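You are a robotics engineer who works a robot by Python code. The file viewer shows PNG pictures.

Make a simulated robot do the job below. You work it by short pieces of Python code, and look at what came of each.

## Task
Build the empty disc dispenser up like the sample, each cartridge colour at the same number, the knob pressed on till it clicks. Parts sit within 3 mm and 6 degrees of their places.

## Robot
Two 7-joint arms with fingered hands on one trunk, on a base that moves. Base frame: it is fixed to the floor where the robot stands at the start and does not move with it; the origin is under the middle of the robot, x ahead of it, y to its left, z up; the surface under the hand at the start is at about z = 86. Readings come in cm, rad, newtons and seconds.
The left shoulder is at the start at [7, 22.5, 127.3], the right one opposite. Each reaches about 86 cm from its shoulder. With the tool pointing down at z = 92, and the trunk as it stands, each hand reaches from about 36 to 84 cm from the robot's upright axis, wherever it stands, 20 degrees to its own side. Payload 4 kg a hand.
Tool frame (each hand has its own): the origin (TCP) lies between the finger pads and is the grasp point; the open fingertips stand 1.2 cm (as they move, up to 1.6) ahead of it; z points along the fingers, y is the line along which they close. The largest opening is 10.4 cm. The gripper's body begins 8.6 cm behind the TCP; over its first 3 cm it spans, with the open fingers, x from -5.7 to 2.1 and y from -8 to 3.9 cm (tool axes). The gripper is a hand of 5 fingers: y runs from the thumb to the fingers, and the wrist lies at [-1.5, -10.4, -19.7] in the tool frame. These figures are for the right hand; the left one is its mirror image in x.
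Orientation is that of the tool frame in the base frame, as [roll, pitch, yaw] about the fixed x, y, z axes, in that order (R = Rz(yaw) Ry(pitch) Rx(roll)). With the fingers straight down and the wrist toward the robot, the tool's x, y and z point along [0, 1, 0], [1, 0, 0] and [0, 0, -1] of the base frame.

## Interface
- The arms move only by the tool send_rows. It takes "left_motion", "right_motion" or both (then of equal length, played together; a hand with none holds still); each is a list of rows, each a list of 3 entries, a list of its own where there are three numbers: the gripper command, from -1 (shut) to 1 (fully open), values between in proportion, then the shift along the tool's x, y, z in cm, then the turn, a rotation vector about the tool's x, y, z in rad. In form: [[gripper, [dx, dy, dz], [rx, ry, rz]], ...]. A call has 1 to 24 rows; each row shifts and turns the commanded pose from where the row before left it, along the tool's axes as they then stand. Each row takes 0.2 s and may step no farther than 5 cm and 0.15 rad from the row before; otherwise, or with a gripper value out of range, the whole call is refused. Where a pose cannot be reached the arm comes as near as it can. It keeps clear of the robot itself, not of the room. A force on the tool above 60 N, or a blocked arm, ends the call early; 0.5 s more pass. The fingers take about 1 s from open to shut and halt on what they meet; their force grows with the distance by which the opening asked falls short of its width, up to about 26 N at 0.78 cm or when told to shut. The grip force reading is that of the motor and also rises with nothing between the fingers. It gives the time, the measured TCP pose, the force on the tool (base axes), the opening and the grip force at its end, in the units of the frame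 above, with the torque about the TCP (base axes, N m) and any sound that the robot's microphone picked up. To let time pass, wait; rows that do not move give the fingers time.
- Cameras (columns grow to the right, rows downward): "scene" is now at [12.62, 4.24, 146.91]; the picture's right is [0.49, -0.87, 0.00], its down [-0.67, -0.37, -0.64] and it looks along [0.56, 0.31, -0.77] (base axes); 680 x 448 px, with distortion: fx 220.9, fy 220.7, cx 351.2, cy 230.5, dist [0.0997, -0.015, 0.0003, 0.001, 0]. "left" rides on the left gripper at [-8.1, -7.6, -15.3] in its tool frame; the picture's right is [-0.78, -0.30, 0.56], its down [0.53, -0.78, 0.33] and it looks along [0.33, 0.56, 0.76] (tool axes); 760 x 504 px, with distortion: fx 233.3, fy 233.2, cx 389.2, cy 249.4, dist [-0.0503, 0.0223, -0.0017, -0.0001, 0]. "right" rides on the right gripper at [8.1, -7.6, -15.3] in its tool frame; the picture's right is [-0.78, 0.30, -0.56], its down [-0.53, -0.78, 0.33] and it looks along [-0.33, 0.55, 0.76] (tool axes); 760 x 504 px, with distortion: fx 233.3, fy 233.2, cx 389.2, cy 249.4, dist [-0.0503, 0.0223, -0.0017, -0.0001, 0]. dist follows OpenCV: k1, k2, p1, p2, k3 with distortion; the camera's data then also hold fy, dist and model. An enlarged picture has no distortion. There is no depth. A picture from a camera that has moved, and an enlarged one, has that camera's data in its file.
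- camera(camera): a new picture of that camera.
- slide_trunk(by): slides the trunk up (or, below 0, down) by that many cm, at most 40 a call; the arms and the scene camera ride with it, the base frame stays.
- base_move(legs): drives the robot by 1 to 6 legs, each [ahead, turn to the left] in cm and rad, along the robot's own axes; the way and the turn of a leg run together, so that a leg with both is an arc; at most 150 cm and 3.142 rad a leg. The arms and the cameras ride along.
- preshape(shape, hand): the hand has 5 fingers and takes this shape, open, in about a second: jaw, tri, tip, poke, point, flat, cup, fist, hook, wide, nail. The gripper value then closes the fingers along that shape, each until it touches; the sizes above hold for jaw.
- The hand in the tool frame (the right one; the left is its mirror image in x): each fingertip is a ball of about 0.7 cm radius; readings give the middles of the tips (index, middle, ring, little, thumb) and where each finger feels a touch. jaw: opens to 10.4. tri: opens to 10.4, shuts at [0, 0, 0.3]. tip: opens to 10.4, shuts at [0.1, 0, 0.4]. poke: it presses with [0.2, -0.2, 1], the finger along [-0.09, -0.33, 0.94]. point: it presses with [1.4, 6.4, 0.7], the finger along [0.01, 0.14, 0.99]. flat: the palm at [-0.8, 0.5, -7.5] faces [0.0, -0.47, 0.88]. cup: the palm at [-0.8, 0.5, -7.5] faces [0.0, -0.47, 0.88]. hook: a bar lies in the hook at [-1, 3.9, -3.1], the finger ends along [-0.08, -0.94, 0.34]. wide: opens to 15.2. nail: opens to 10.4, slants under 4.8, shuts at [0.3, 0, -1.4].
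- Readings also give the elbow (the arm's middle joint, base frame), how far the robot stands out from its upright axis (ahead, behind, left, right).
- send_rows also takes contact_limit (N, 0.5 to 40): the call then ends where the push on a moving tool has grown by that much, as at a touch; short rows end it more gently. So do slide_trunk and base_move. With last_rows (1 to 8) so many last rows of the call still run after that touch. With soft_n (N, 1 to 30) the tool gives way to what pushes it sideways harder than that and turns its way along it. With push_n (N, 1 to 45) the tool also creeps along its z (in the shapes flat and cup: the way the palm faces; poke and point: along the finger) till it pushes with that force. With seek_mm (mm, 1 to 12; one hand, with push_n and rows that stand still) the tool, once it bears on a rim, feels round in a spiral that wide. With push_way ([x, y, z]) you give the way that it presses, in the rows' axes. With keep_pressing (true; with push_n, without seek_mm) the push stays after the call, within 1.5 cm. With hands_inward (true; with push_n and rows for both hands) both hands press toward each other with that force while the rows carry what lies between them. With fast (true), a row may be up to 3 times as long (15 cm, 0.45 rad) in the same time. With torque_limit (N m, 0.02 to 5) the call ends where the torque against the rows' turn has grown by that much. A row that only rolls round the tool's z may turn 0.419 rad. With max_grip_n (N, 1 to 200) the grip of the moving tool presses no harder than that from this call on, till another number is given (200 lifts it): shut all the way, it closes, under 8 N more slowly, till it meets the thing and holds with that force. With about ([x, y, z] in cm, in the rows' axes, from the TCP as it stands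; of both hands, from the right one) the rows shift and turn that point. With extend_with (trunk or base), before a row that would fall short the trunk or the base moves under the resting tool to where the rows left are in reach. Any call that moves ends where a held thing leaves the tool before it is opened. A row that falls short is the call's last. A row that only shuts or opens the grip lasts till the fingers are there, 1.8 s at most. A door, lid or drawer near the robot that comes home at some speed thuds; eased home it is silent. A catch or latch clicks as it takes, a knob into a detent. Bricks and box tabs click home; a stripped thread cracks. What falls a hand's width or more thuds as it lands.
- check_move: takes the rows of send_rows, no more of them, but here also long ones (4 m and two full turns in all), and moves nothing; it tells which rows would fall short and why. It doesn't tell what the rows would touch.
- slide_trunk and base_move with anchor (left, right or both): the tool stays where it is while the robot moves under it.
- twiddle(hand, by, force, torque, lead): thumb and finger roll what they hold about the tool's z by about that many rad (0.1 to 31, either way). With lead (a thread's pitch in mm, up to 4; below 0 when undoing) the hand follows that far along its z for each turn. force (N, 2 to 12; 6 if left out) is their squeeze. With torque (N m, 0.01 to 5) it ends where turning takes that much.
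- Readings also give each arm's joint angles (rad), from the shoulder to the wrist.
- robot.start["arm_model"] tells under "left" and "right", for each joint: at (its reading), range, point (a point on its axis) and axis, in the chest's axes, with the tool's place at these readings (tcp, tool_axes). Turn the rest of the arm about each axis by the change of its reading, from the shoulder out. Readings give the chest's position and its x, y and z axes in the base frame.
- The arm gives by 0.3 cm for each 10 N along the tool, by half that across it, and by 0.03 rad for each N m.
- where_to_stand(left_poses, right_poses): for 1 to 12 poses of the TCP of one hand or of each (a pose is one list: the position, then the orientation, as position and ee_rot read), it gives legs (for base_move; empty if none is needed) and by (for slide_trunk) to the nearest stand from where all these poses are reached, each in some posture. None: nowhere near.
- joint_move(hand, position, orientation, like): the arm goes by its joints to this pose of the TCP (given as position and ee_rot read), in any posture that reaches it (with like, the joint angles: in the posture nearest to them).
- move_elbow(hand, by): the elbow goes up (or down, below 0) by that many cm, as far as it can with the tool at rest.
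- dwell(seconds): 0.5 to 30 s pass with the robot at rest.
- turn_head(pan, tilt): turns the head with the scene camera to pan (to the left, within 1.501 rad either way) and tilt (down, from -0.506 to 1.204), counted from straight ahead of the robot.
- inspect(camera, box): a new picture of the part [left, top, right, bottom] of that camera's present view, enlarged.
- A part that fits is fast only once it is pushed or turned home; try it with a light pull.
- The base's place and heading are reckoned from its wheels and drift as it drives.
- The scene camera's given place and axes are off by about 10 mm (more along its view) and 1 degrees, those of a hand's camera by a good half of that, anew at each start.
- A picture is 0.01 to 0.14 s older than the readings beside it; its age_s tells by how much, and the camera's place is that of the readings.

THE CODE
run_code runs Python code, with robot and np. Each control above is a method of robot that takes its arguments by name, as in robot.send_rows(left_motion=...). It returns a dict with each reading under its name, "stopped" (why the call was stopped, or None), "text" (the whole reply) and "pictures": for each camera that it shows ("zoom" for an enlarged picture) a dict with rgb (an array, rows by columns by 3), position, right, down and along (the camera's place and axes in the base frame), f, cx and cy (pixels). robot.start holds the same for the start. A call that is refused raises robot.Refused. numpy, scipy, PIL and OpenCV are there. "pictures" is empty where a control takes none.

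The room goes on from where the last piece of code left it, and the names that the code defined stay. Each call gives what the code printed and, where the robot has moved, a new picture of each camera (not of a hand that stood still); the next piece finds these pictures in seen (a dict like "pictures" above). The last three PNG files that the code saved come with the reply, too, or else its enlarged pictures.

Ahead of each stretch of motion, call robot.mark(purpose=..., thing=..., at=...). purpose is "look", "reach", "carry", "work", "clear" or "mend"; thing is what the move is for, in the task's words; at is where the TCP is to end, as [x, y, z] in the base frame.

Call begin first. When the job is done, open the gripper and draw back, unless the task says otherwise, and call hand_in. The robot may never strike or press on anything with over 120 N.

Request:
begin()

```text
The code runs in /workdir/runs/start0.
time_s: 0.0
left_position: [64.64, 22.42, 104.22]
left_ee_rot: [3.141, 0.001, 1.571]
left_wrist_force: [0.9, 0.1, -0.6]
left_wrist_torque: [0.0, -0.03, 0.01]
left_opening: 10.34
left_finger_force: 0.1
left_shape: jaw
left_fingertips: [[-0.6, 5.77, 0.3], [1.11, 5.9, 0.44], [2.8, 5.92, -0.02], [4.35, 5.8, -1.86], [0.0, -5.91, 0.19]]
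left_joint angles: [0.826, 0.454, -0.466, 1.606, 0.485, -1.567, 0.433]
left_elbow: [30.28, 36.43, 108.03]
right_position: [50.89, 0.78, 119.29]
right_ee_rot: [3.14, 0.002, 1.57]
right_wrist_force: [-0.9, 0.4, 0.1]
right_wrist_torque: [0.03, 0.0, 0.03]
right_opening: 10.4
right_finger_force: 0.1
right_shape: jaw
right_fingertips: [[0.63, 5.85, 0.32], [-1.14, 5.85, 0.39], [-2.81, 5.91, 0.04], [-4.27, 5.7, -1.79], [0.01, -5.83, 0.16]]
right_joint angles: [1.855, 0.34, -1.511, 1.859, -1.915, 1.606, -1.639]
right_elbow: [37.89, -31.53, 136.38]
trunk travel left (down, up): [-76.8, 17.2]
robot x, y, heading: [0.04, -0.47, -0.002]
stands out: [72.3, 27.0, 43.8, 37.4]
chest position: [-0.02, 0.03, 127.46]
chest axes: [[1.0, 0.0, -0.0002], [0.0, 1.0, -0.0001], [0.0002, 0.0001, 1.0]]
head pan, tilt: [0.51, 0.871]
at 0 s; pictures: scene, right, left
```

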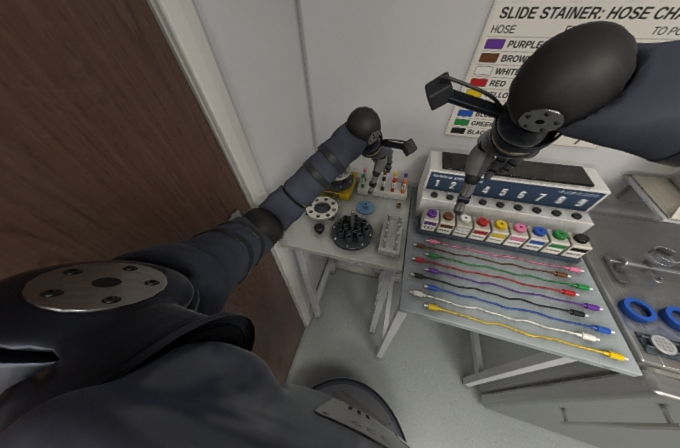

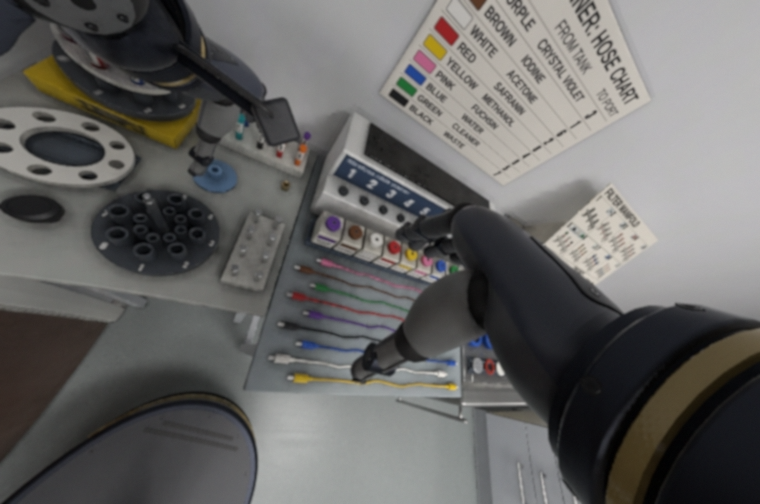

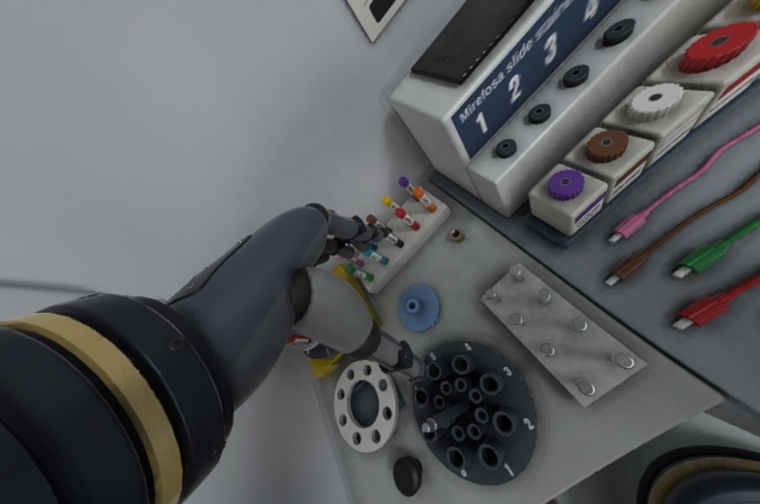

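```python
import numpy as np
from PIL import Image
print(robot.start.keys())
for k,p in robot.start['pictures'].items():
    print(k,{a:b for a,b in p.items() if a!='rgb'})
r=robot.inspect(camera='scene',box=[290,150,420,270])
Image.fromarray(r['pictures']['zoom']['rgb']).save('a.png')
print({a:b for a,b in r['pictures']['zoom'].items() if a!='rgb'}, r['pictures']['zoom']['rgb'].shape)
r=robot.inspect(camera='left',box=[320,320,560,504])
Image.fromarray(r['pictures']['zoom']['rgb']).save('b.png')
r=robot.inspect(camera='right',box=[0,20,330,300])
Image.fromarray(r['pictures']['zoom']['rgb']).save('c.png')
print(r['text'])
```

```text
dict_keys(['stopped', 'text', 'time_s', 'left_position', 'left_ee_rot', 'left_wrist_force', 'left_wrist_torque', 'left_opening', 'left_finger_force', 'left_shape', 'left_fingertips', 'left_joint angles', 'left_elbow', 'right_position', 'right_ee_rot', 'right_wrist_force', 'right_wrist_torque', 'right_opening', 'right_finger_force', 'right_shape', 'right_fingertips', 'right_joint angles', 'right_elbow', 'trunk travel left (down, up)', 'robot x, y, heading', 'stands out', 'chest position', 'chest axes', 'head pan, tilt', 'pictures', 'arm_model'])
scene {'position': array([ 12.62,   4.24, 146.91]), 'right': array([ 0.4871, -0.8733,  0.    ]), 'down': array([-0.6681, -0.3726, -0.6441]), 'along': array([ 0.5625,  0.3138, -0.765 ]), 'f': 220.9, 'cx': 351.2, 'cy': 230.5, 'fy': 220.7, 'dist': array([ 0.0997, -0.015 ,  0.0003,  0.001 ,  0.    ]), 'model': 'radial', 'age_s': 0.097}
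right {'position': array([ 43.22,   8.65, 134.64]), 'right': array([ 0.2935, -0.7768,  0.5572]), 'down': array([-0.7781, -0.5327, -0.3328]), 'along': array([ 0.5553, -0.3359, -0.7609]), 'f': 233.3, 'cx': 389.2, 'cy': 249.4, 'fy': 233.2, 'dist': array([-0.0503,  0.0223, -0.0017, -0.0001,  0.    ]), 'model': 'radial', 'age_s': 0.083}
left {'position': array([ 56.85,  14.33, 119.59]), 'right': array([-0.297 , -0.7759, -0.5565]), 'down': array([-0.7768,  0.5353, -0.3317]), 'along': array([ 0.5553,  0.3338, -0.7618]), 'f': 233.3, 'cx': 389.2, 'cy': 249.4, 'fy': 233.2, 'dist': array([-0.0503,  0.0223, -0.0017, -0.0001,  0.    ]), 'model': 'radial', 'age_s': 0.102}
{'position': array([ 12.62,   4.24, 146.91]), 'right': array([ 0.4871, -0.8733,  0.    ]), 'down': array([-0.6681, -0.3726, -0.6441]), 'along': array([ 0.5625,  0.3138, -0.765 ]), 'f': 833.2, 'cx': 326.0, 'cy': 300.2, 'age_s': 0.097} (449, 680, 3)
1.76 times; it has an f, cx and cy of its own
at 0 s; pictures: a.png, b.png, c.png
```

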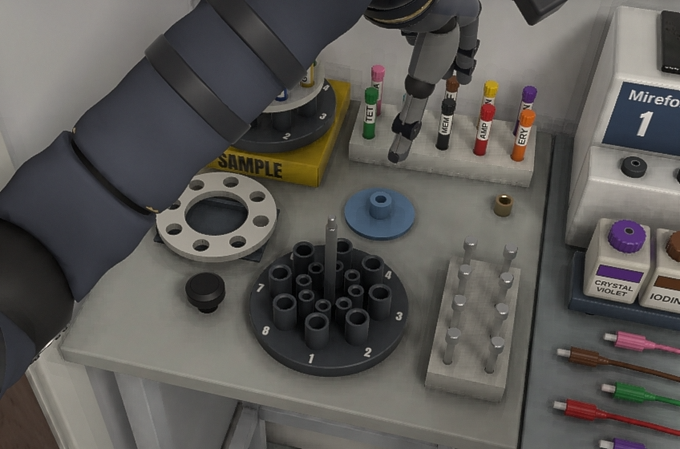

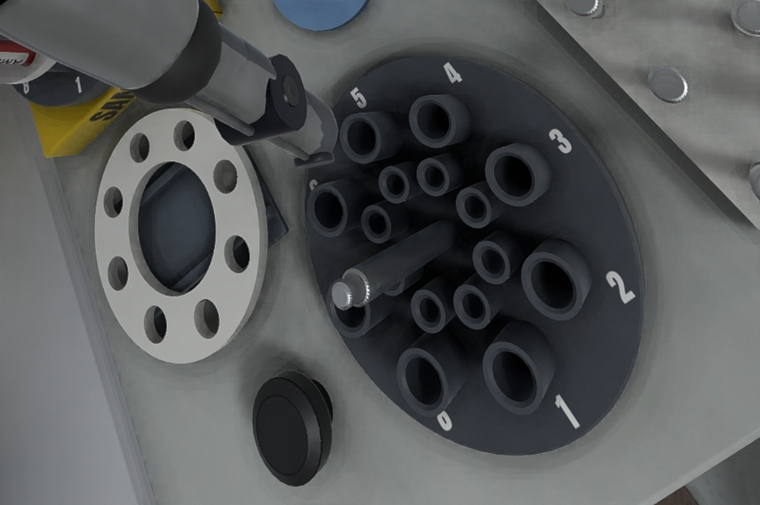

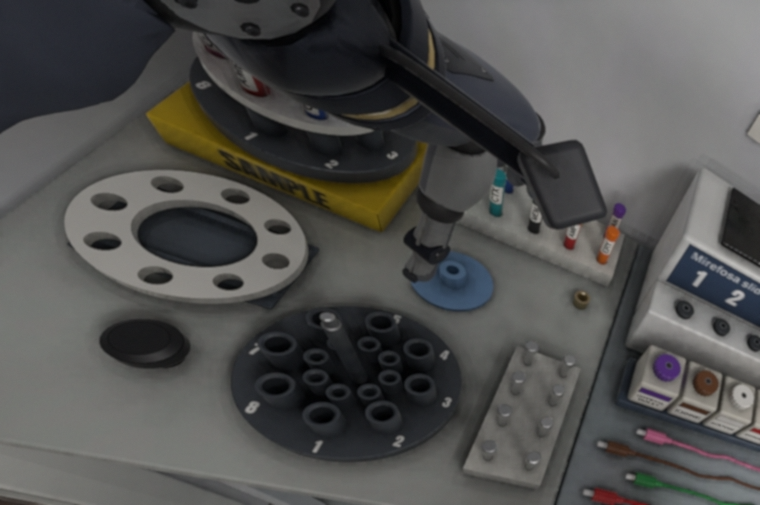

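```python
def zoom(cam,box,name=None):
    r=robot.inspect(camera=cam,box=box)
    z=r['pictures']['zoom']
    if name: Image.fromarray(z['rgb']).save(name)
    return z
Z={}
Z['s0_rack']=zoom('scene',[350,160,420,206],'a.png')
Z['l0_rack']=zoom('left',[330,165,480,300],'b.png')
Z['l0_pins']=zoom('left',[470,250,660,410],'c.png')
print(robot.start['arm_model'])
```

```text
{'left': {'at': [0.82606, 0.45379, -0.4667, 1.60535, 0.48468, -1.56783, 0.43284], 'range': [[-1.15192, 2.96706], [-0.40143, 2.56563], [-2.56563, 2.56563], [0.03491, 2.51327], [-2.86234, 2.86234], [-2.00713, 2.00713], [-3.00197, 3.00197]], 'point': [[6.97, 15.49, 0.01], [6.97, 22.49, 0.01], [13.52, 26.83, -6.02], [30.29, 36.15, -19.04], [38.87, 32.84, -14.83], [54.19, 24.0, -3.36], [57.5, 24.0, -7.75]], 'axis': [[0.0, -1.0, -0.0001], [0.6776, -0.0001, 0.7355], [-0.661, -0.4384, 0.609], [-0.017, -0.8026, -0.5963], [-0.7269, 0.4194, -0.5438], [-0.3349, -0.9078, -0.2524], [-0.6018, -0.0001, 0.7987]], 'slides': [False, False, False, False, False, False, False], 'tcp': [64.64, 22.5, -23.09], 'tool_axes': [[-0.0001, 1.0, 0.0], [1.0, 0.0001, -0.0001], [-0.0001, 0.0, -1.0]]}, 'right': {'at': [1.85476, 0.34104, -1.5118, 1.8586, -1.91498, 1.60535, -1.63939], 'range': [[-1.15192, 2.96706], [-0.40143, 2.56563], [-2.56563, 2.56563], [0.03491, 2.51327], [-2.86234, 2.86234], [-2.00713, 2.00713], [-3.00197, 3.00197]], 'point': [[6.97, -15.51, 0.01], [6.97, -22.51, 0.01], [15.93, -25.82, 2.62], [37.43, -31.66, 9.02], [39.69, -21.88, 10.3], [40.42, -0.86, 11.76], [43.72, -0.86, 7.36]], 'axis': [[0.0, -1.0, -0.0001], [0.2803, 0.0001, -0.9599], [0.9047, -0.3344, 0.2641], [-0.2987, -0.0557, 0.9527], [0.0347, 0.997, 0.0691], [-0.7969, 0.0693, -0.6001], [0.6015, -0.0002, -0.7989]], 'slides': [False, False, False, False, False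, False, False], 'tcp': [50.85, 0.64, -7.97], 'tool_axes': [[0.0007, 1.0, 0.0004], [1.0, -0.0007, -0.0004], [-0.0004, 0.0004, -1.0]]}}
at 0 s; pictures: a.png, b.png, c.png
```

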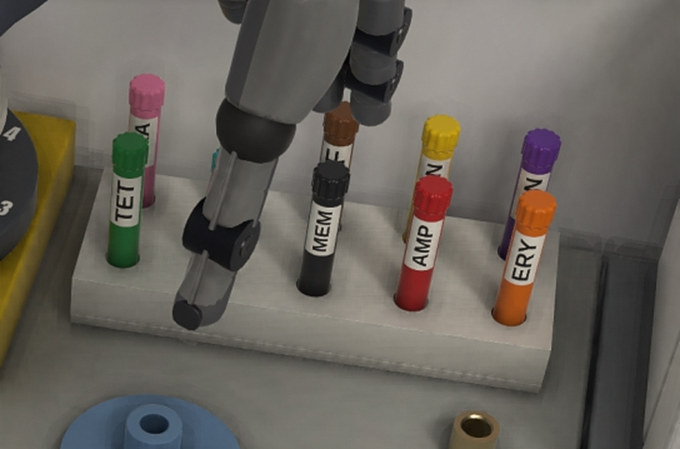

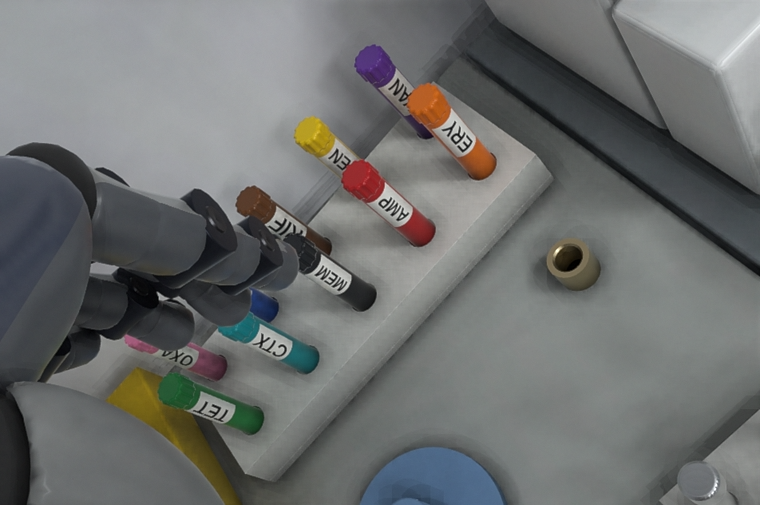

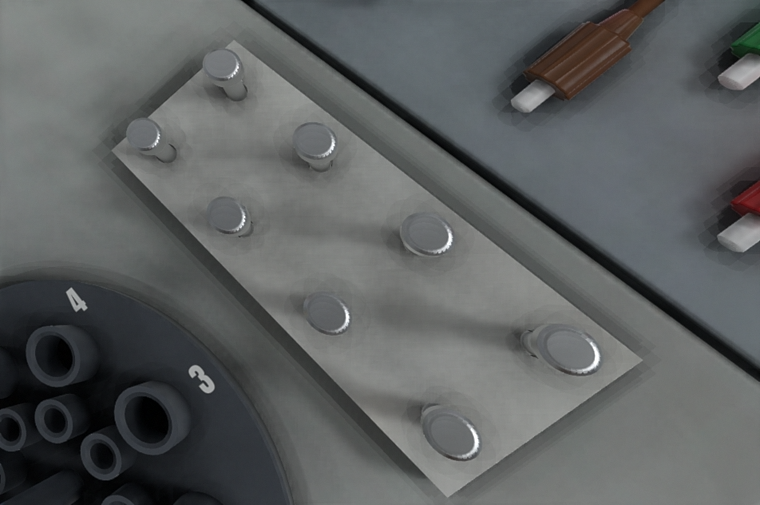

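```python
import cv2, pickle
from scipy.spatial.transform import Rotation as Rot
np.set_printoptions(precision=2,suppress=True,linewidth=150)
def ray(p,u,v):
    if 'dist' in p and p['dist'] is not None and np.any(p['dist']):
        K=np.array([[p['f'],0,p['cx']],[0,p.get('fy',p['f']),p['cy']],[0,0,1]])
        x,y=cv2.undistortPointsIter(np.array([[[u,v]]],float),K,np.array(p['dist']),None,None,(3,100,1e-9))[0,0]
    else:
        x=(u-p['cx'])/p['f']; y=(v-p['cy'])/p.get('fy',p['f'])
    d=x*np.array(p['right'])+y*np.array(p['down'])+np.array(p['along'])
    return np.array(p['position'],float), d/np.linalg.norm(d)
def atz(p,u,v,z):
    o,d=ray(p,u,v); return o+d*(z-o[2])/d[2]
def proj(p,X):
    X=np.atleast_2d(X)-np.array(p['position'])
    c=np.stack([X@p['right'],X@p['down'],X@p['along']],1)
    x=c[:,0]/c[:,2]; y=c[:,1]/c[:,2]
    if 'dist' in p and p['dist'] is not None:
        k1,k2,p1,p2,k3=p['dist']; r2=x*x+y*y; g=1+k1*r2+k2*r2**2+k3*r2**3
        x,y=x*g+2*p1*x*y+p2*(r2+2*x*x), y*g+p1*(r2+2*y*y)+2*p2*x*y
    return np.stack([p['f']*x+p['cx'],p.get('fy',p['f'])*y+p['cy']],1)
def tri(*obs):
    A=np.zeros((3,3));b=np.zeros(3);rs=[]
    for p,u,v in obs:
        o,d=ray(p,u,v); M=np.eye(3)-np.outer(d,d); A+=M;b+=M@o; rs.append((o,d))
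    X=np.linalg.solve(A,b)
    return X,[round(float(np.linalg.norm(np.cross(X-o,d))),2) for o,d in rs]
Z['s0_all']=zoom('scene',[290,150,420,270])
Z['l0_base']=zoom('left',[320,320,560,504])
Z['r0_all']=zoom('right',[0,20,330,300])
S,L,R_=Z['s0_all'],Z['l0_base'],Z['r0_all']
print('shaft top',tri((S,332,219),(L,342,294),(R_,326,318)))
print('sock1',tri((S,317,321),(L,513,378),(R_,322,413)))
print('sock2',tri((S,357,316),(L,549,279),(R_,383,412)))
print('sock3',tri((S,380,292),(L,512,175),(R_,420,386)))
print('sock4',tri((S,373,263),(L,433,121),(R_,418,348)))
print('sock8',tri((S,285,302),(L,424,380),(R_,275,384)))
print('knob',tri((S,204,287),(L,280,428),(R_,141,338)))
print('brass',tri((S,504,199),(Z['l0_rack'],568,258),(R_,581,296)))
print('blue hub',tri((S,380,197),(R_,453,269)))
print('orange top',tri((Z['s0_rack'],537,199),(Z['l0_rack'],424,99)))
print('orange foot',tri((Z['s0_rack'],510,315),(Z['l0_rack'],482,168)))
print('green top',tri((Z['s0_rack'],130,141),(Z['l0_rack'],171,389)))
print('purple top',tri((Z['s0_rack'],541,137),(Z['l0_rack'],371,59)))
print('pin',tri((S,453,332),(Z['l0_pins'],451,433),(R_,489,445)))
print('pin',tri((S,497,341),(Z['l0_pins'],570,349),(R_,534,457)))
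print('pin',tri((S,511,248),(Z['l0_pins'],222,66),(R_,570,360)))
print('ring', tri((S,216,214),(L,176,228),(R_,190,232)))
print('table corner',atz(S,62,350,86),atz(S,520,449,86),atz(S,548,140,86))
print('sample corner', tri((S,318,170),(R_,385,210)), atz(S,318,186,86))
```

```text
shaft top (array([54.94, 26.38, 99.26]), [1.07, 0.5, 0.57])
sock1 (array([50.61, 25.16, 91.74]), [1.16, 0.53, 0.64])
sock2 (array([52.75, 22.43, 91.73]), [1.21, 0.5, 0.71])
sock3 (array([55.94, 21.88, 91.96]), [1.19, 0.46, 0.74])
sock4 (array([58.66, 23.96, 92.  ]), [1.17, 0.55, 0.62])
sock8 (array([51.1 , 28.64, 91.54]), [1.2, 0.62, 0.59])
knob (array([50.43, 36.99, 89.39]), [1.17, 0.53, 0.67])
brass (array([73.  , 17.04, 91.76]), [1.11, 0.36, 0.76])
blue hub (array([68.61, 28.31, 89.92]), [1.07, 1.07])
orange top (array([ 73.87,  17.41, 101.47]), [0.57, 0.57])
orange foot (array([76.3 , 17.92, 94.34]), [0.62, 0.62])
green top (array([77.22, 34.28, 94.52]), [1.13, 1.13])
purple top (array([ 73.49,  17.67, 104.17]), [0.57, 0.57])
pin (array([53.56, 14.39, 94.09]), [0.98, 0.34, 0.67])
pin (array([54.37, 11.01, 94.22]), [0.93, 0.25, 0.75])
pin (array([63.88, 13.57, 94.96]), [0.96, 0.17, 0.8])
ring (array([59.18, 41.7 , 88.6 ]), [1.33, 0.99, 0.38])
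table corner [40.53 47.32 86.  ] [51.14  7.28 86.  ] [90.59 18.75 86.  ]
sample corner (array([72.38, 37.77, 86.46]), [0.94, 0.94]) [71.07 37.84 86.  ]
at 0 s; pictures: 008_zoom.png, 009_zoom.png, 010_zoom.png
```

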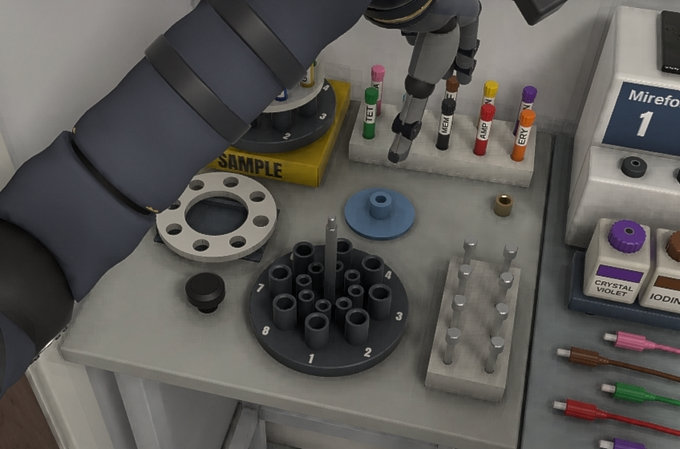

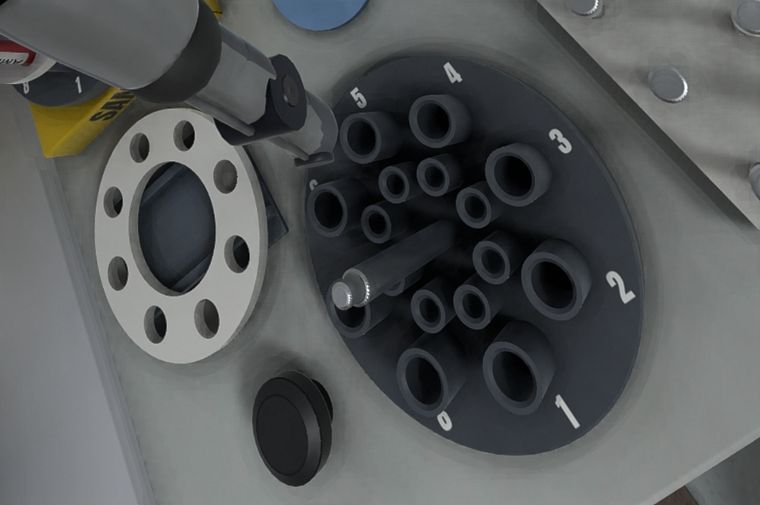

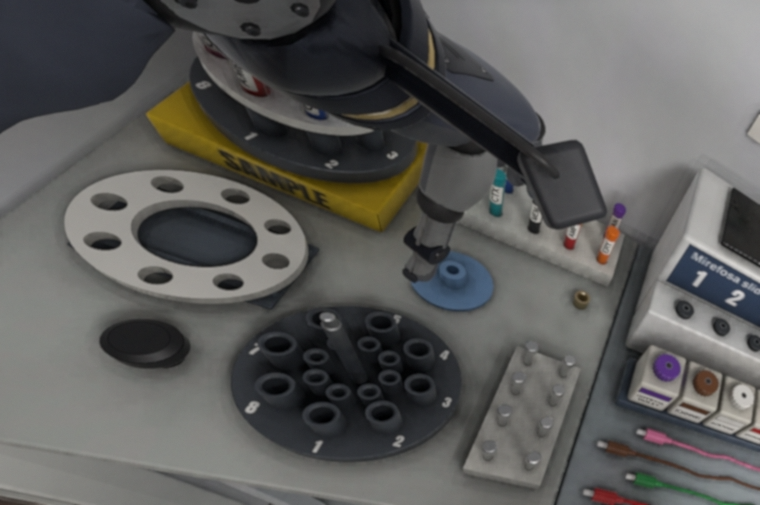

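```python
def mosaic(cam,box,mag=6.0):
    # stitched undistorted enlarged picture of a box of the camera's view
    W,H=(680,448) if cam=='scene' else (760,504)
    w,h=W/mag,H/mag
    nx=max(1,int(np.ceil((box[2]-box[0]-w)/(0.7*w)))+1); ny=max(1,int(np.ceil((box[3]-box[1]-h)/(0.7*h)))+1)
    xs=np.linspace(box[0],max(box[0],box[2]-w),nx); ys=np.linspace(box[1],max(box[1],box[3]-h),ny)
    tiles=[]
    for y in ys:
        for x in xs:
            x=min(x,W-w); y=min(y,H-h)
            tiles.append(robot.inspect(camera=cam,box=[float(x),float(y),float(x+w),float(y+h)])['pictures']['zoom'])
    return tiles
t=mosaic('left',[400,330,550,490])
for z in t: print(z['f'],z['cx'],z['cy'],z['rgb'].shape,z['along'],z['position'])
for i,n in zip([0,3,5],'abc'): Image.fromarray(t[i]['rgb']).save(n+'.png')
```

```text
1324.7 -53.5 -461.4 (505, 760, 3) [ 0.56  0.33 -0.76] [ 56.85  14.33 119.59]
1323.1 -187.9 -461.5 (505, 760, 3) [ 0.56  0.33 -0.76] [ 56.85  14.33 119.59]
1318.4 -52.4 -680.7 (505, 760, 3) [ 0.56  0.33 -0.76] [ 56.85  14.33 119.59]
1321.5 -188.1 -683.0 (505, 760, 3) [ 0.56  0.33 -0.76] [ 56.85  14.33 119.59]
1324.7 -54.8 -910.2 (505, 760, 3) [ 0.56  0.33 -0.76] [ 56.85  14.33 119.59]
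1326.3 -191.0 -911.9 (505, 760, 3) [ 0.56  0.33 -0.76] [ 56.85  14.33 119.59]
at 0 s; pictures: a.png, b.png, c.png
```

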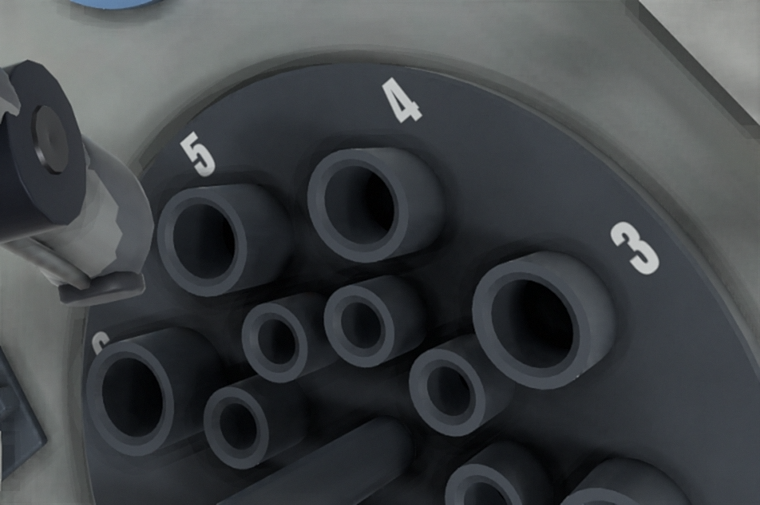

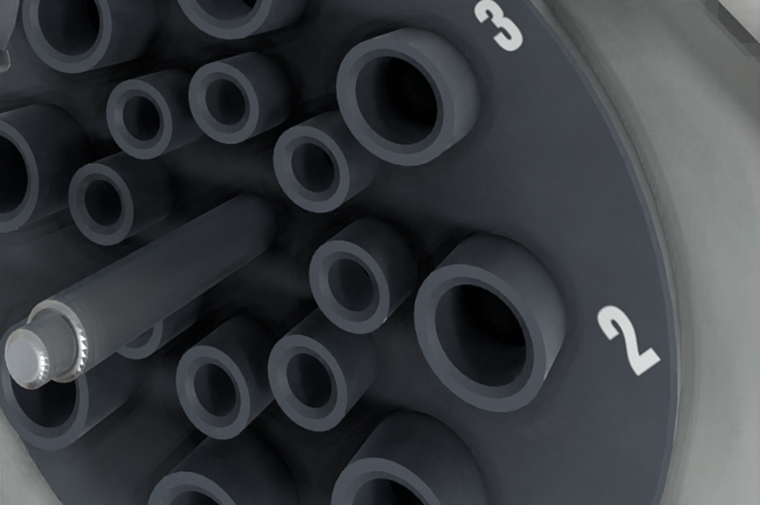

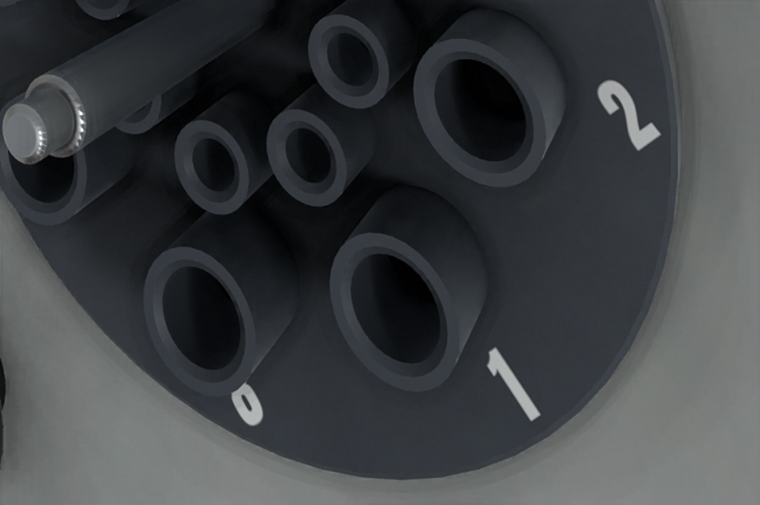

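```python
from PIL import ImageDraw
def sample(tiles,X):
    # colours of 3D points X (N,3) from the best tile
    out=np.zeros((len(X),3),np.float32); best=np.full(len(X),-1.0)
    for t in tiles:
        uv=proj(t,X); H,W=t['rgb'].shape[:2]
        m=np.minimum(np.minimum(uv[:,0],W-1-uv[:,0]),np.minimum(uv[:,1],H-1-uv[:,1]))
        front=((X-t['position'])@t['along'])>0
        ok=(m>best)&(m>=0)&front
        if ok.any():
            from scipy.ndimage import map_coordinates
            for c in range(3):
                out[ok,c]=map_coordinates(t['rgb'][:,:,c].astype(np.float32),[uv[ok,1],uv[ok,0]],order=1)
            best[ok]=m[ok]
    return out
def ortho(tiles,c,z,half,n=800,name=None,gain=1.0,grid=1.0,marks=()):
    # top view: up = +x, left = +y
    s=np.linspace(half,-half,n); Xg,Yg=np.meshgrid(c[0]+s,c[1]+s,indexing='ij')
    X=np.stack([Xg.ravel(),Yg.ravel(),np.full(n*n,z)],1)
    im=sample(tiles,X).reshape(n,n,3)
    im=(255*(im/255)**(1/gain)).clip(0,255).astype(np.uint8)
    I=Image.fromarray(im); d=ImageDraw.Draw(I); k=(n-1)/(2*half)
    if grid:
        for g in np.arange(np.ceil((c[0]-half)/grid)*grid,c[0]+half,grid):
            r=(c[0]+half-g)*k; d.line([(0,r),(8,r)],fill='yellow'); d.text((10,r-5),f'{g:g}',fill='yellow')
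        for g in np.arange(np.ceil((c[1]-half)/grid)*grid,c[1]+half,grid):
            r=(c[1]+half-g)*k; d.line([(r,0),(r,8)],fill='yellow'); d.text((r-5,10),f'{g:g}',fill='yellow')
    for m in marks:
        u,v=(c[1]+half-m[1])*k,(c[0]+half-m[0])*k; rr=(m[2] if len(m)>2 else 0.05)*k
        d.ellipse([u-rr,v-rr,u+rr,v+rr],outline='red')
    if name: I.save(name)
    return I
def view(tiles,X,halfcm,n=800,name=None,gain=1.0,marks=(),lines=()):
    # virtual camera at the same place looking at X, upright
    o=np.array(tiles[0]['position']); a=np.array(X)-o; D=np.linalg.norm(a); a/=D
    r=np.cross(a,[0,0,1]); r/=np.linalg.norm(r); dn=np.cross(a,r)
    f=(n/2)/(halfcm/D); p=dict(position=o,right=r,down=dn,along=a,f=f,cx=(n-1)/2,cy=(n-1)/2)
    u,v=np.meshgrid(np.arange(n),np.arange(n))
    P=o+30*(a+((u.ravel()-p['cx'])/f)[:,None]*r+((v.ravel()-p['cy'])/f)[:,None]*dn)
    im=sample(tiles,P).reshape(n,n,3); im=(255*(im/255)**(1/gain)).clip(0,255).astype(np.uint8)
    p['rgb']=im
    I=Image.fromarray(im); d=ImageDraw.Draw(I)
    for m in marks:
        q=proj(p,m)[0]; d.line([(q[0]-4,q[1]),(q[0]+4,q[1])],fill='red'); d.line([(q[0],q[1]-4),(q[0],q[1]+4)],fill='red')
    for l in lines:
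        q=proj(p,l); d.line([tuple(x) for x in q],fill='lime')
    if name: I.save(name)
    p['I']=I
    return p
def circ(c,r,n=48):
    a=np.linspace(0,2*np.pi,n); return np.array(c)+np.stack([r*np.cos(a),r*np.sin(a),0*a],1)
T={}
T['l0']=mosaic('left',[320,165,660,504])
T['s0']=mosaic('scene',[285,150,420,270])
T['r0']=mosaic('right',[0,40,330,300],3.0)
print(len(T['l0']),len(T['s0']),len(T['r0']))
ortho(T['l0'],(55,26),90.5,8,name='a.png',gain=1.6)
ortho(T['s0'],(55,26),90.5,8,name='b.png',gain=1.6)
view(T['s0'],(76,46,90),12,name='c.png',gain=1.3);
```

```text
24 4 4
at 0 s; pictures: a.png, b.png, c.png
```

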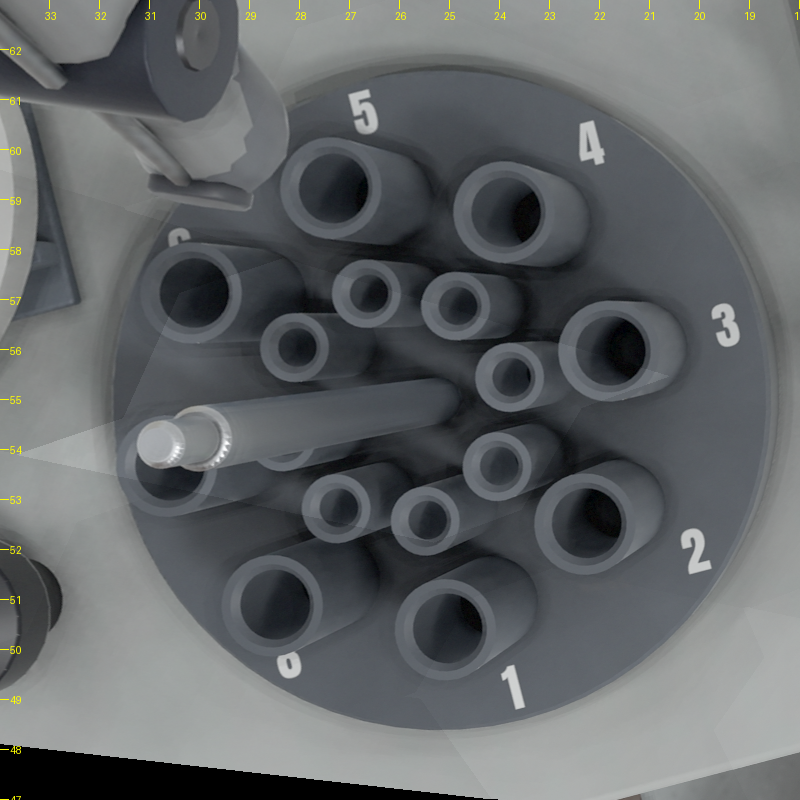

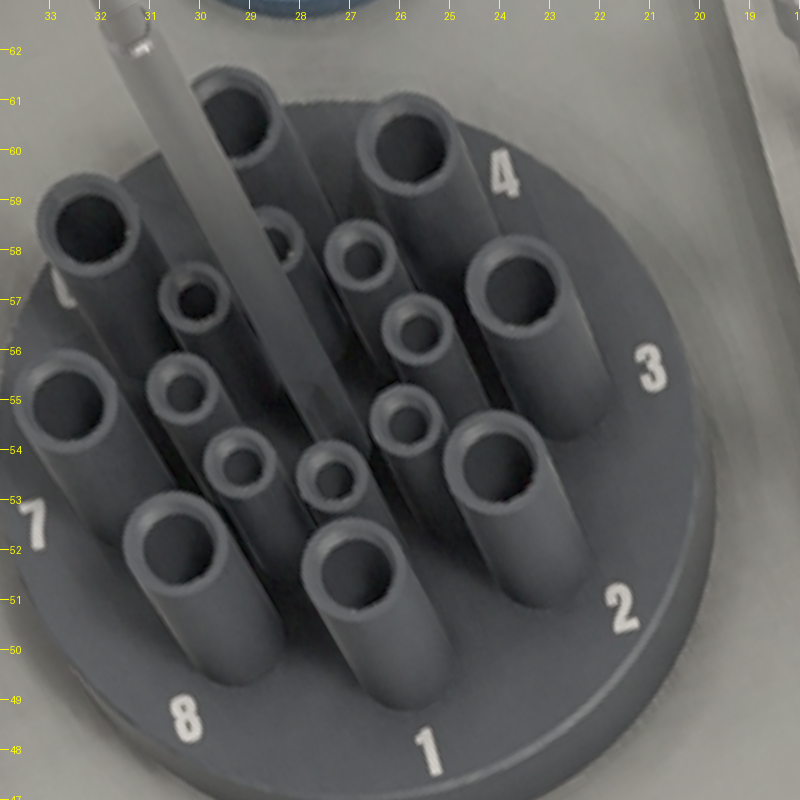

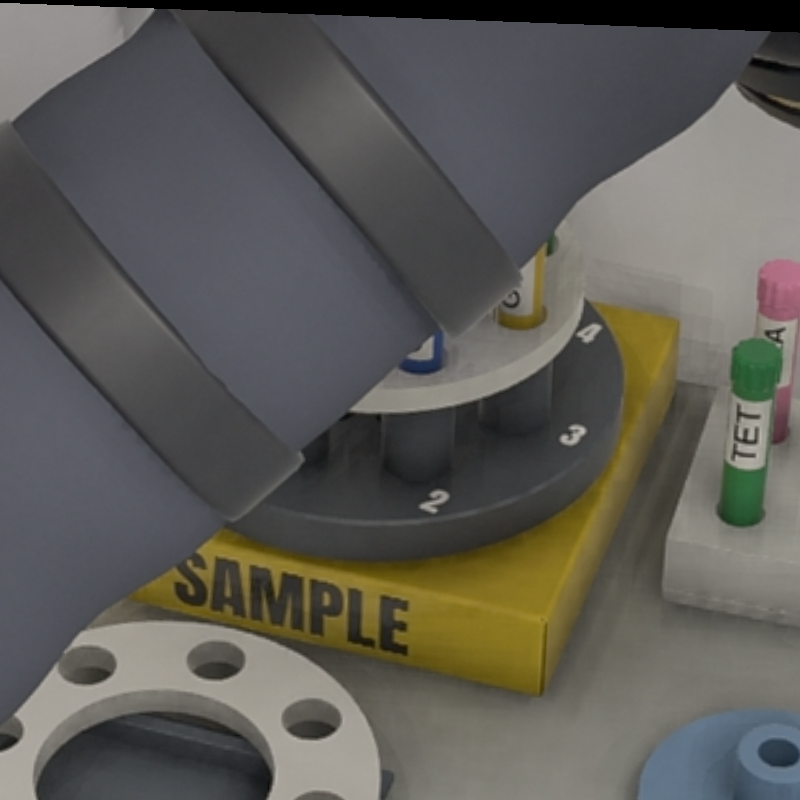

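```python
def show(r,h='left'):
    print('t',r['time_s'],'stop',r['stopped'],'pos',r[h+'_position'],'rot',r[h+'_ee_rot'],'F',r[h+'_wrist_force'],'Tq',r[h+'_wrist_torque'],'open',r[h+'_opening'],'ff',r[h+'_finger_force'])
robot.mark(purpose='reach',thing='pin',at=[58,14,100])
r=robot.preshape(shape='tip',hand='left')
print(r['text'])
ST=r
```

```text
time_s: 0.9
left_position: [64.63, 22.42, 104.23]
left_ee_rot: [3.141, 0.001, 1.571]
left_wrist_force: [0.5, -0.2, -0.4]
left_wrist_torque: [0.01, -0.01, -0.02]
left_opening: 10.31
left_finger_force: 0.1
left_shape: tip
left_fingertips: [[-0.05, 5.79, 0.27], [0.96, -0.4, -4.26], [2.5, -0.83, -4.99], [3.7, -1.03, -5.57], [0.0, -5.91, 0.19]]
left_joint angles: [0.826, 0.454, -0.466, 1.606, 0.485, -1.567, 0.433]
left_elbow: [30.28, 36.43, 108.03]
right_position: [50.88, 0.78, 119.3]
right_ee_rot: [3.14, 0.002, 1.57]
right_wrist_force: [0.3, 0.3, 1.1]
right_wrist_torque: [0.02, 0.0, 0.0]
right_opening: 10.4
right_finger_force: 0.1
right_shape: jaw
right_fingertips: [[0.63, 5.85, 0.32], [-1.14, 5.85, 0.39], [-2.81, 5.91, 0.04], [-4.27, 5.7, -1.79], [0.01, -5.83, 0.16]]
right_joint angles: [1.855, 0.34, -1.511, 1.859, -1.915, 1.606, -1.639]
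right_elbow: [37.89, -31.53, 136.38]
trunk travel left (down, up): [-76.8, 17.2]
robot x, y, heading: [0.04, -0.47, -0.002]
stands out: [71.4, 27.0, 43.8, 37.4]
chest position: [-0.03, 0.03, 127.46]
chest axes: [[1.0, 0.0, -0.0001], [0.0, 1.0, -0.0001], [0.0001, 0.0001, 1.0]]
head pan, tilt: [0.51, 0.871]
at 1 s; pictures: scene
```

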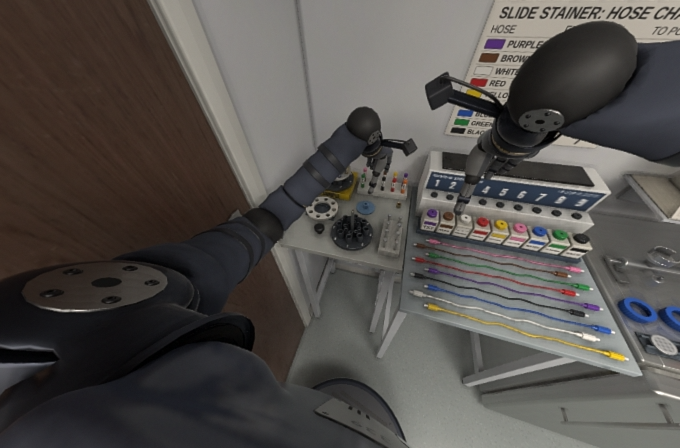

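```python
z=zoom('left',[250,150,500,420],'a.png')
z=zoom('right',[130,60,310,200],'b.png')
ortho(T['l0'],(59,13),92.5,8,name='c.png',gain=1.0);
```

```text
at 1 s; pictures: a.png, b.png, c.png
```

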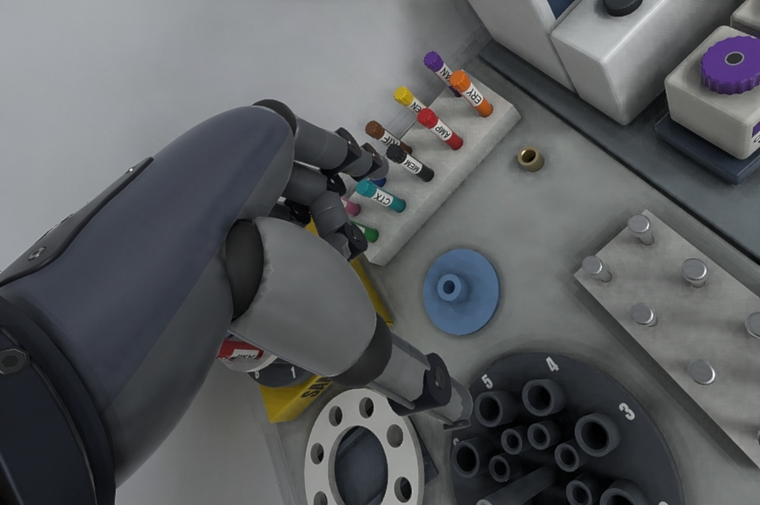

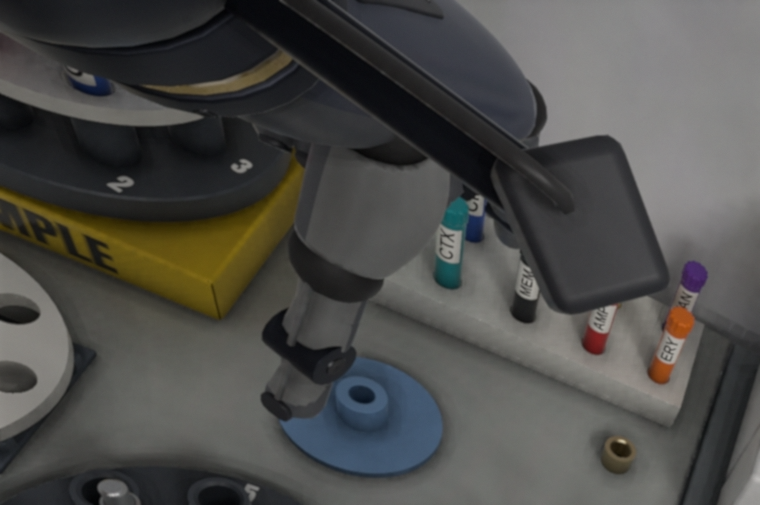

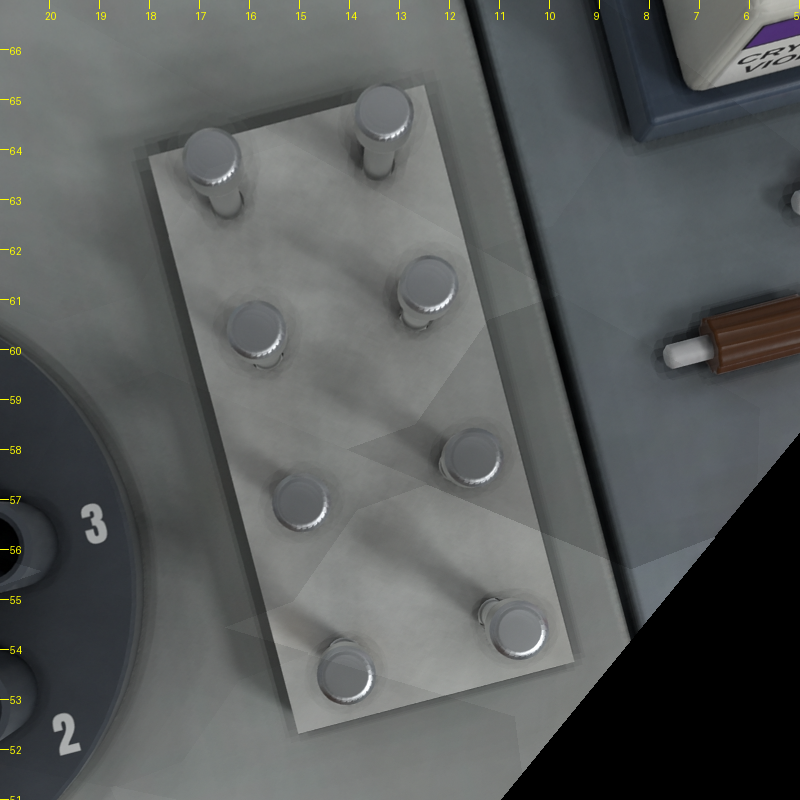

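```python
from scipy.spatial.transform import Slerp
def Rof(rpy): return Rot.from_euler('xyz',rpy).as_matrix()
def Rdown(yawdeg): return Rof([np.pi,0,np.pi/2+np.radians(yawdeg)])
def pose(r=None,h='left'):
    r=r or ST; return np.array(r[h+'_position'],float),Rof(r[h+'_ee_rot'])
def gcmd(op): return float(np.clip(2*op/10.4-1,-1,1))
def torows(P0,R0,poses):
    rows=[];P,R=np.array(P0),R0
    for p,Rn,g in poses:
        d=R.T@(np.array(p)-P); w=Rot.from_matrix(R.T@Rn).as_rotvec()
        rows.append([float(g),[float(x) for x in d],[float(x) for x in w]]); P,R=np.array(p),Rn
    return rows
def smooth(pts,R0,R1,g0,g1,n=None,step=3.2,rstep=0.11,rot_span=(0,1),g_span=(0,1),rad=2.0):
    # polyline with rounded corners, eased
    pts=[np.array(p,float) for p in pts]; path=[pts[0]]
    for i in range(1,len(pts)-1):
        a,b,c=pts[i-1],pts[i],pts[i+1]; la,lc=np.linalg.norm(a-b),np.linalg.norm(c-b)
        ra=min(rad,la*0.5); rc=min(rad,lc*0.5)
        p0=b+(a-b)/la*ra; p2=b+(c-b)/lc*rc
        for t in np.linspace(0,1,12): path.append((1-t)**2*p0+2*t*(1-t)*b+t*t*p2)
    path.append(pts[-1]); path=np.array(path)
    s=np.r_[0,np.cumsum(np.linalg.norm(np.diff(path,axis=0),axis=1))]; Ltot=s[-1]
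    ang=Rot.from_matrix(R0.T@R1).magnitude()
    if n is None: n=int(max(2,np.ceil(1.3*Ltot/step),np.ceil(1.3*ang/rstep/(rot_span[1]-rot_span[0]))))
    sl=Slerp([0,1],Rot.from_matrix([R0,R1])); out=[]
    for i in range(1,n+1):
        t=i/n; e=0.4*t+0.6*(3*t*t-2*t**3)
        p=np.array([np.interp(e*Ltot,s,path[:,k]) for k in range(3)]) if Ltot>0 else path[-1]
        er=np.clip((e-rot_span[0])/(rot_span[1]-rot_span[0]),0,1); eg=np.clip((e-g_span[0])/(g_span[1]-g_span[0]),0,1)
        out.append((p,sl(er).as_matrix(),g0+(g1-g0)*eg))
    return out
l0=robot.start['pictures']['left']; P0,R0=pose(robot.start)
CAM0=dict(t=R0.T@(l0['position']-P0),R=R0.T@np.stack([l0['right'],l0['down'],l0['along']],1))
print(CAM0)
def camat(P,R):
    Rc=R@CAM0['R']; d={k:l0[k] for k in ['f','fy','cx','cy','dist']}
    d.update(position=P+R@CAM0['t'],right=Rc[:,0],down=Rc[:,1],along=Rc[:,2]); return d
for yaw in [0,20,30,40,50]:
    c=camat(np.array([54.4,11,100]),Rdown(yaw))
    print(yaw,c['position'],proj(c,[[77,45,99],[77,45,92],[77-4,45+4,95],[55,26,91]]).round().tolist())
PL,RL=pose(); PR,RR=pose(h='right')
for yaw in [-78,-50,0,30,45,56]:
    for tg in [(54.4,11,100),(55,26,95)]:
        rows=torows(PL,RL,[(tg,Rdown(yaw),0)])
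        rr=torows(PR,RR,[((47,-22,119),RR,1)])
        print(yaw,tg,robot.check_move(left_motion=rows,right_motion=rr)['text'][:300])
```

```text
{'t': array([ -8.1 ,  -7.78, -15.37]), 'R': array([[-0.78,  0.54,  0.33],
       [-0.3 , -0.78,  0.55],
       [ 0.56,  0.33,  0.76]])}
0 [ 46.62   2.9  115.37] [[218.0, 272.0], [254.0, 281.0], [228.0, 304.0], [338.0, 353.0]]
20 [ 49.86   0.72 115.37] [[249.0, 205.0], [280.0, 220.0], [254.0, 236.0], [337.0, 314.0]]
30 [ 51.71   0.09 115.37] [[267.0, 174.0], [296.0, 192.0], [269.0, 205.0], [340.0, 296.0]]
40 [ 53.65  -0.21 115.37] [[287.0, 145.0], [315.0, 166.0], [287.0, 176.0], [345.0, 279.0]]
50 [ 55.61  -0.17 115.37] [[310.0, 115.0], [336.0, 140.0], [307.0, 148.0], [352.0, 263.0]]
-78 (54.4, 11, 100) every row is in reach
left fingertips at the last pose, as now bent (base frame): [[55.5, 5.4, 99.7], [55.2, 11.7, 104.2], [56.7, 12.4, 105.0], [57.9, 12.7, 105.6], [53.2, 16.9, 99.8]]
right fingertips at the last pose, as now bent (base frame): [[52.8, -21.5, 118.7], [52.9, -23.2, 118.6], [52.9, -2
-78 (55, 26, 95) every row is in reach
left fingertips at the last pose, as now bent (base frame): [[56.1, 20.4, 94.7], [55.8, 26.7, 99.2], [57.3, 27.4, 100.0], [58.5, 27.7, 100.6], [53.8, 31.9, 94.8]]
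right fingertips at the last pose, as now bent (base frame): [[52.8, -21.5, 118.7], [52.9, -23.2, 118.6], [52.9, -2
-50 (54.4, 11, 100) every row is in reach
left fingertips at the last pose, as now bent (base frame): [[58.1, 6.6, 99.7], [54.9, 12.0, 104.2], [55.8, 13.3, 105.0], [56.7, 14.2, 105.6], [50.6, 15.6, 99.8]]
right fingertips at the last pose, as now bent (base frame): [[52.8, -21.5, 118.7], [52.9, -23.2, 118.6], [52.9, -2
-50 (55, 26, 95) every row is in reach
left fingertips at the last pose, as now bent (base frame): [[58.7, 21.6, 94.7], [55.5, 27.0, 99.2], [56.4, 28.3, 100.0], [57.3, 29.2, 100.6], [51.2, 30.6, 94.8]]
right fingertips at the last pose, as now bent (base frame): [[52.8, -21.5, 118.7], [52.9, -23.2, 118.6], [52.9, -2
0 (54.4, 11, 100) every row is in reach
left fingertips at the last pose, as now bent (base frame): [[60.2, 11.0, 99.7], [54.0, 12.0, 104.2], [53.6, 13.6, 105.0], [53.5, 14.8, 105.6], [48.5, 11.1, 99.8]]
right fingertips at the last pose, as now bent (base frame): [[52.8, -21.5, 118.7], [52.9, -23.2, 118.6], [52.9, -
0 (55, 26, 95) every row is in reach
left fingertips at the last pose, as now bent (base frame): [[60.8, 26.0, 94.7], [54.6, 27.0, 99.2], [54.2, 28.6, 100.0], [54.1, 29.8, 100.6], [49.1, 26.1, 94.8]]
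right fingertips at the last pose, as now bent (base frame): [[52.8, -21.5, 118.7], [52.9, -23.2, 118.6], [52.9, -2
30 (54.4, 11, 100) every row is in reach
left fingertips at the last pose, as now bent (base frame): [[59.5, 13.9, 99.7], [53.6, 11.7, 104.2], [52.5, 12.9, 105.0], [51.8, 13.8, 105.6], [49.3, 8.1, 99.8]]
right fingertips at the last pose, as now bent (base frame): [[52.8, -21.5, 118.7], [52.9, -23.2, 118.6], [52.9, -2
30 (55, 26, 95) every row is in reach
left fingertips at the last pose, as now bent (base frame): [[60.1, 28.9, 94.7], [54.2, 26.7, 99.2], [53.1, 27.9, 100.0], [52.4, 28.8, 100.6], [49.9, 23.1, 94.8]]
right fingertips at the last pose, as now bent (base frame): [[52.8, -21.5, 118.7], [52.9, -23.2, 118.6], [52.9, -2
45 (54.4, 11, 100) every row is in reach
left fingertips at the last pose, as now bent (base frame): [[58.6, 15.1, 99.7], [53.5, 11.4, 104.2], [52.1, 12.3, 105.0], [51.2, 13.1, 105.6], [50.3, 6.9, 99.8]]
right fingertips at the last pose, as now bent (base frame): [[52.8, -21.5, 118.7], [52.9, -23.2, 118.6], [52.9, -2
45 (55, 26, 95) every row is in reach
left fingertips at the last pose, as now bent (base frame): [[59.2, 30.1, 94.7], [54.1, 26.4, 99.2], [52.7, 27.3, 100.0], [51.8, 28.1, 100.6], [50.9, 21.9, 94.8]]
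right fingertips at the last pose, as now bent (base frame): [[52.8, -21.5, 118.7], [52.9, -23.2, 118.6], [52.9, -2
56 (54.4, 11, 100) every row is in reach
left fingertips at the last pose, as now bent (base frame): [[57.8, 15.8, 99.7], [53.5, 11.3, 104.2], [51.9, 11.8, 105.0], [50.9, 12.4, 105.6], [51.1, 6.2, 99.8]]
right fingertips at the last pose, as now bent (base frame): [[52.8, -21.5, 118.7], [52.9, -23.2, 118.6], [52.9, -2
56 (55, 26, 95) every row is in reach
left fingertips at the last pose, as now bent (base frame): [[58.4, 30.8, 94.7], [54.1, 26.3, 99.2], [52.5, 26.8, 100.0], [51.5, 27.4, 100.6], [51.7, 21.2, 94.8]]
right fingertips at the last pose, as now bent (base frame): [[52.8, -21.5, 118.7], [52.9, -23.2, 118.6], [52.9, -2
at 1 s; pictures: scene
```

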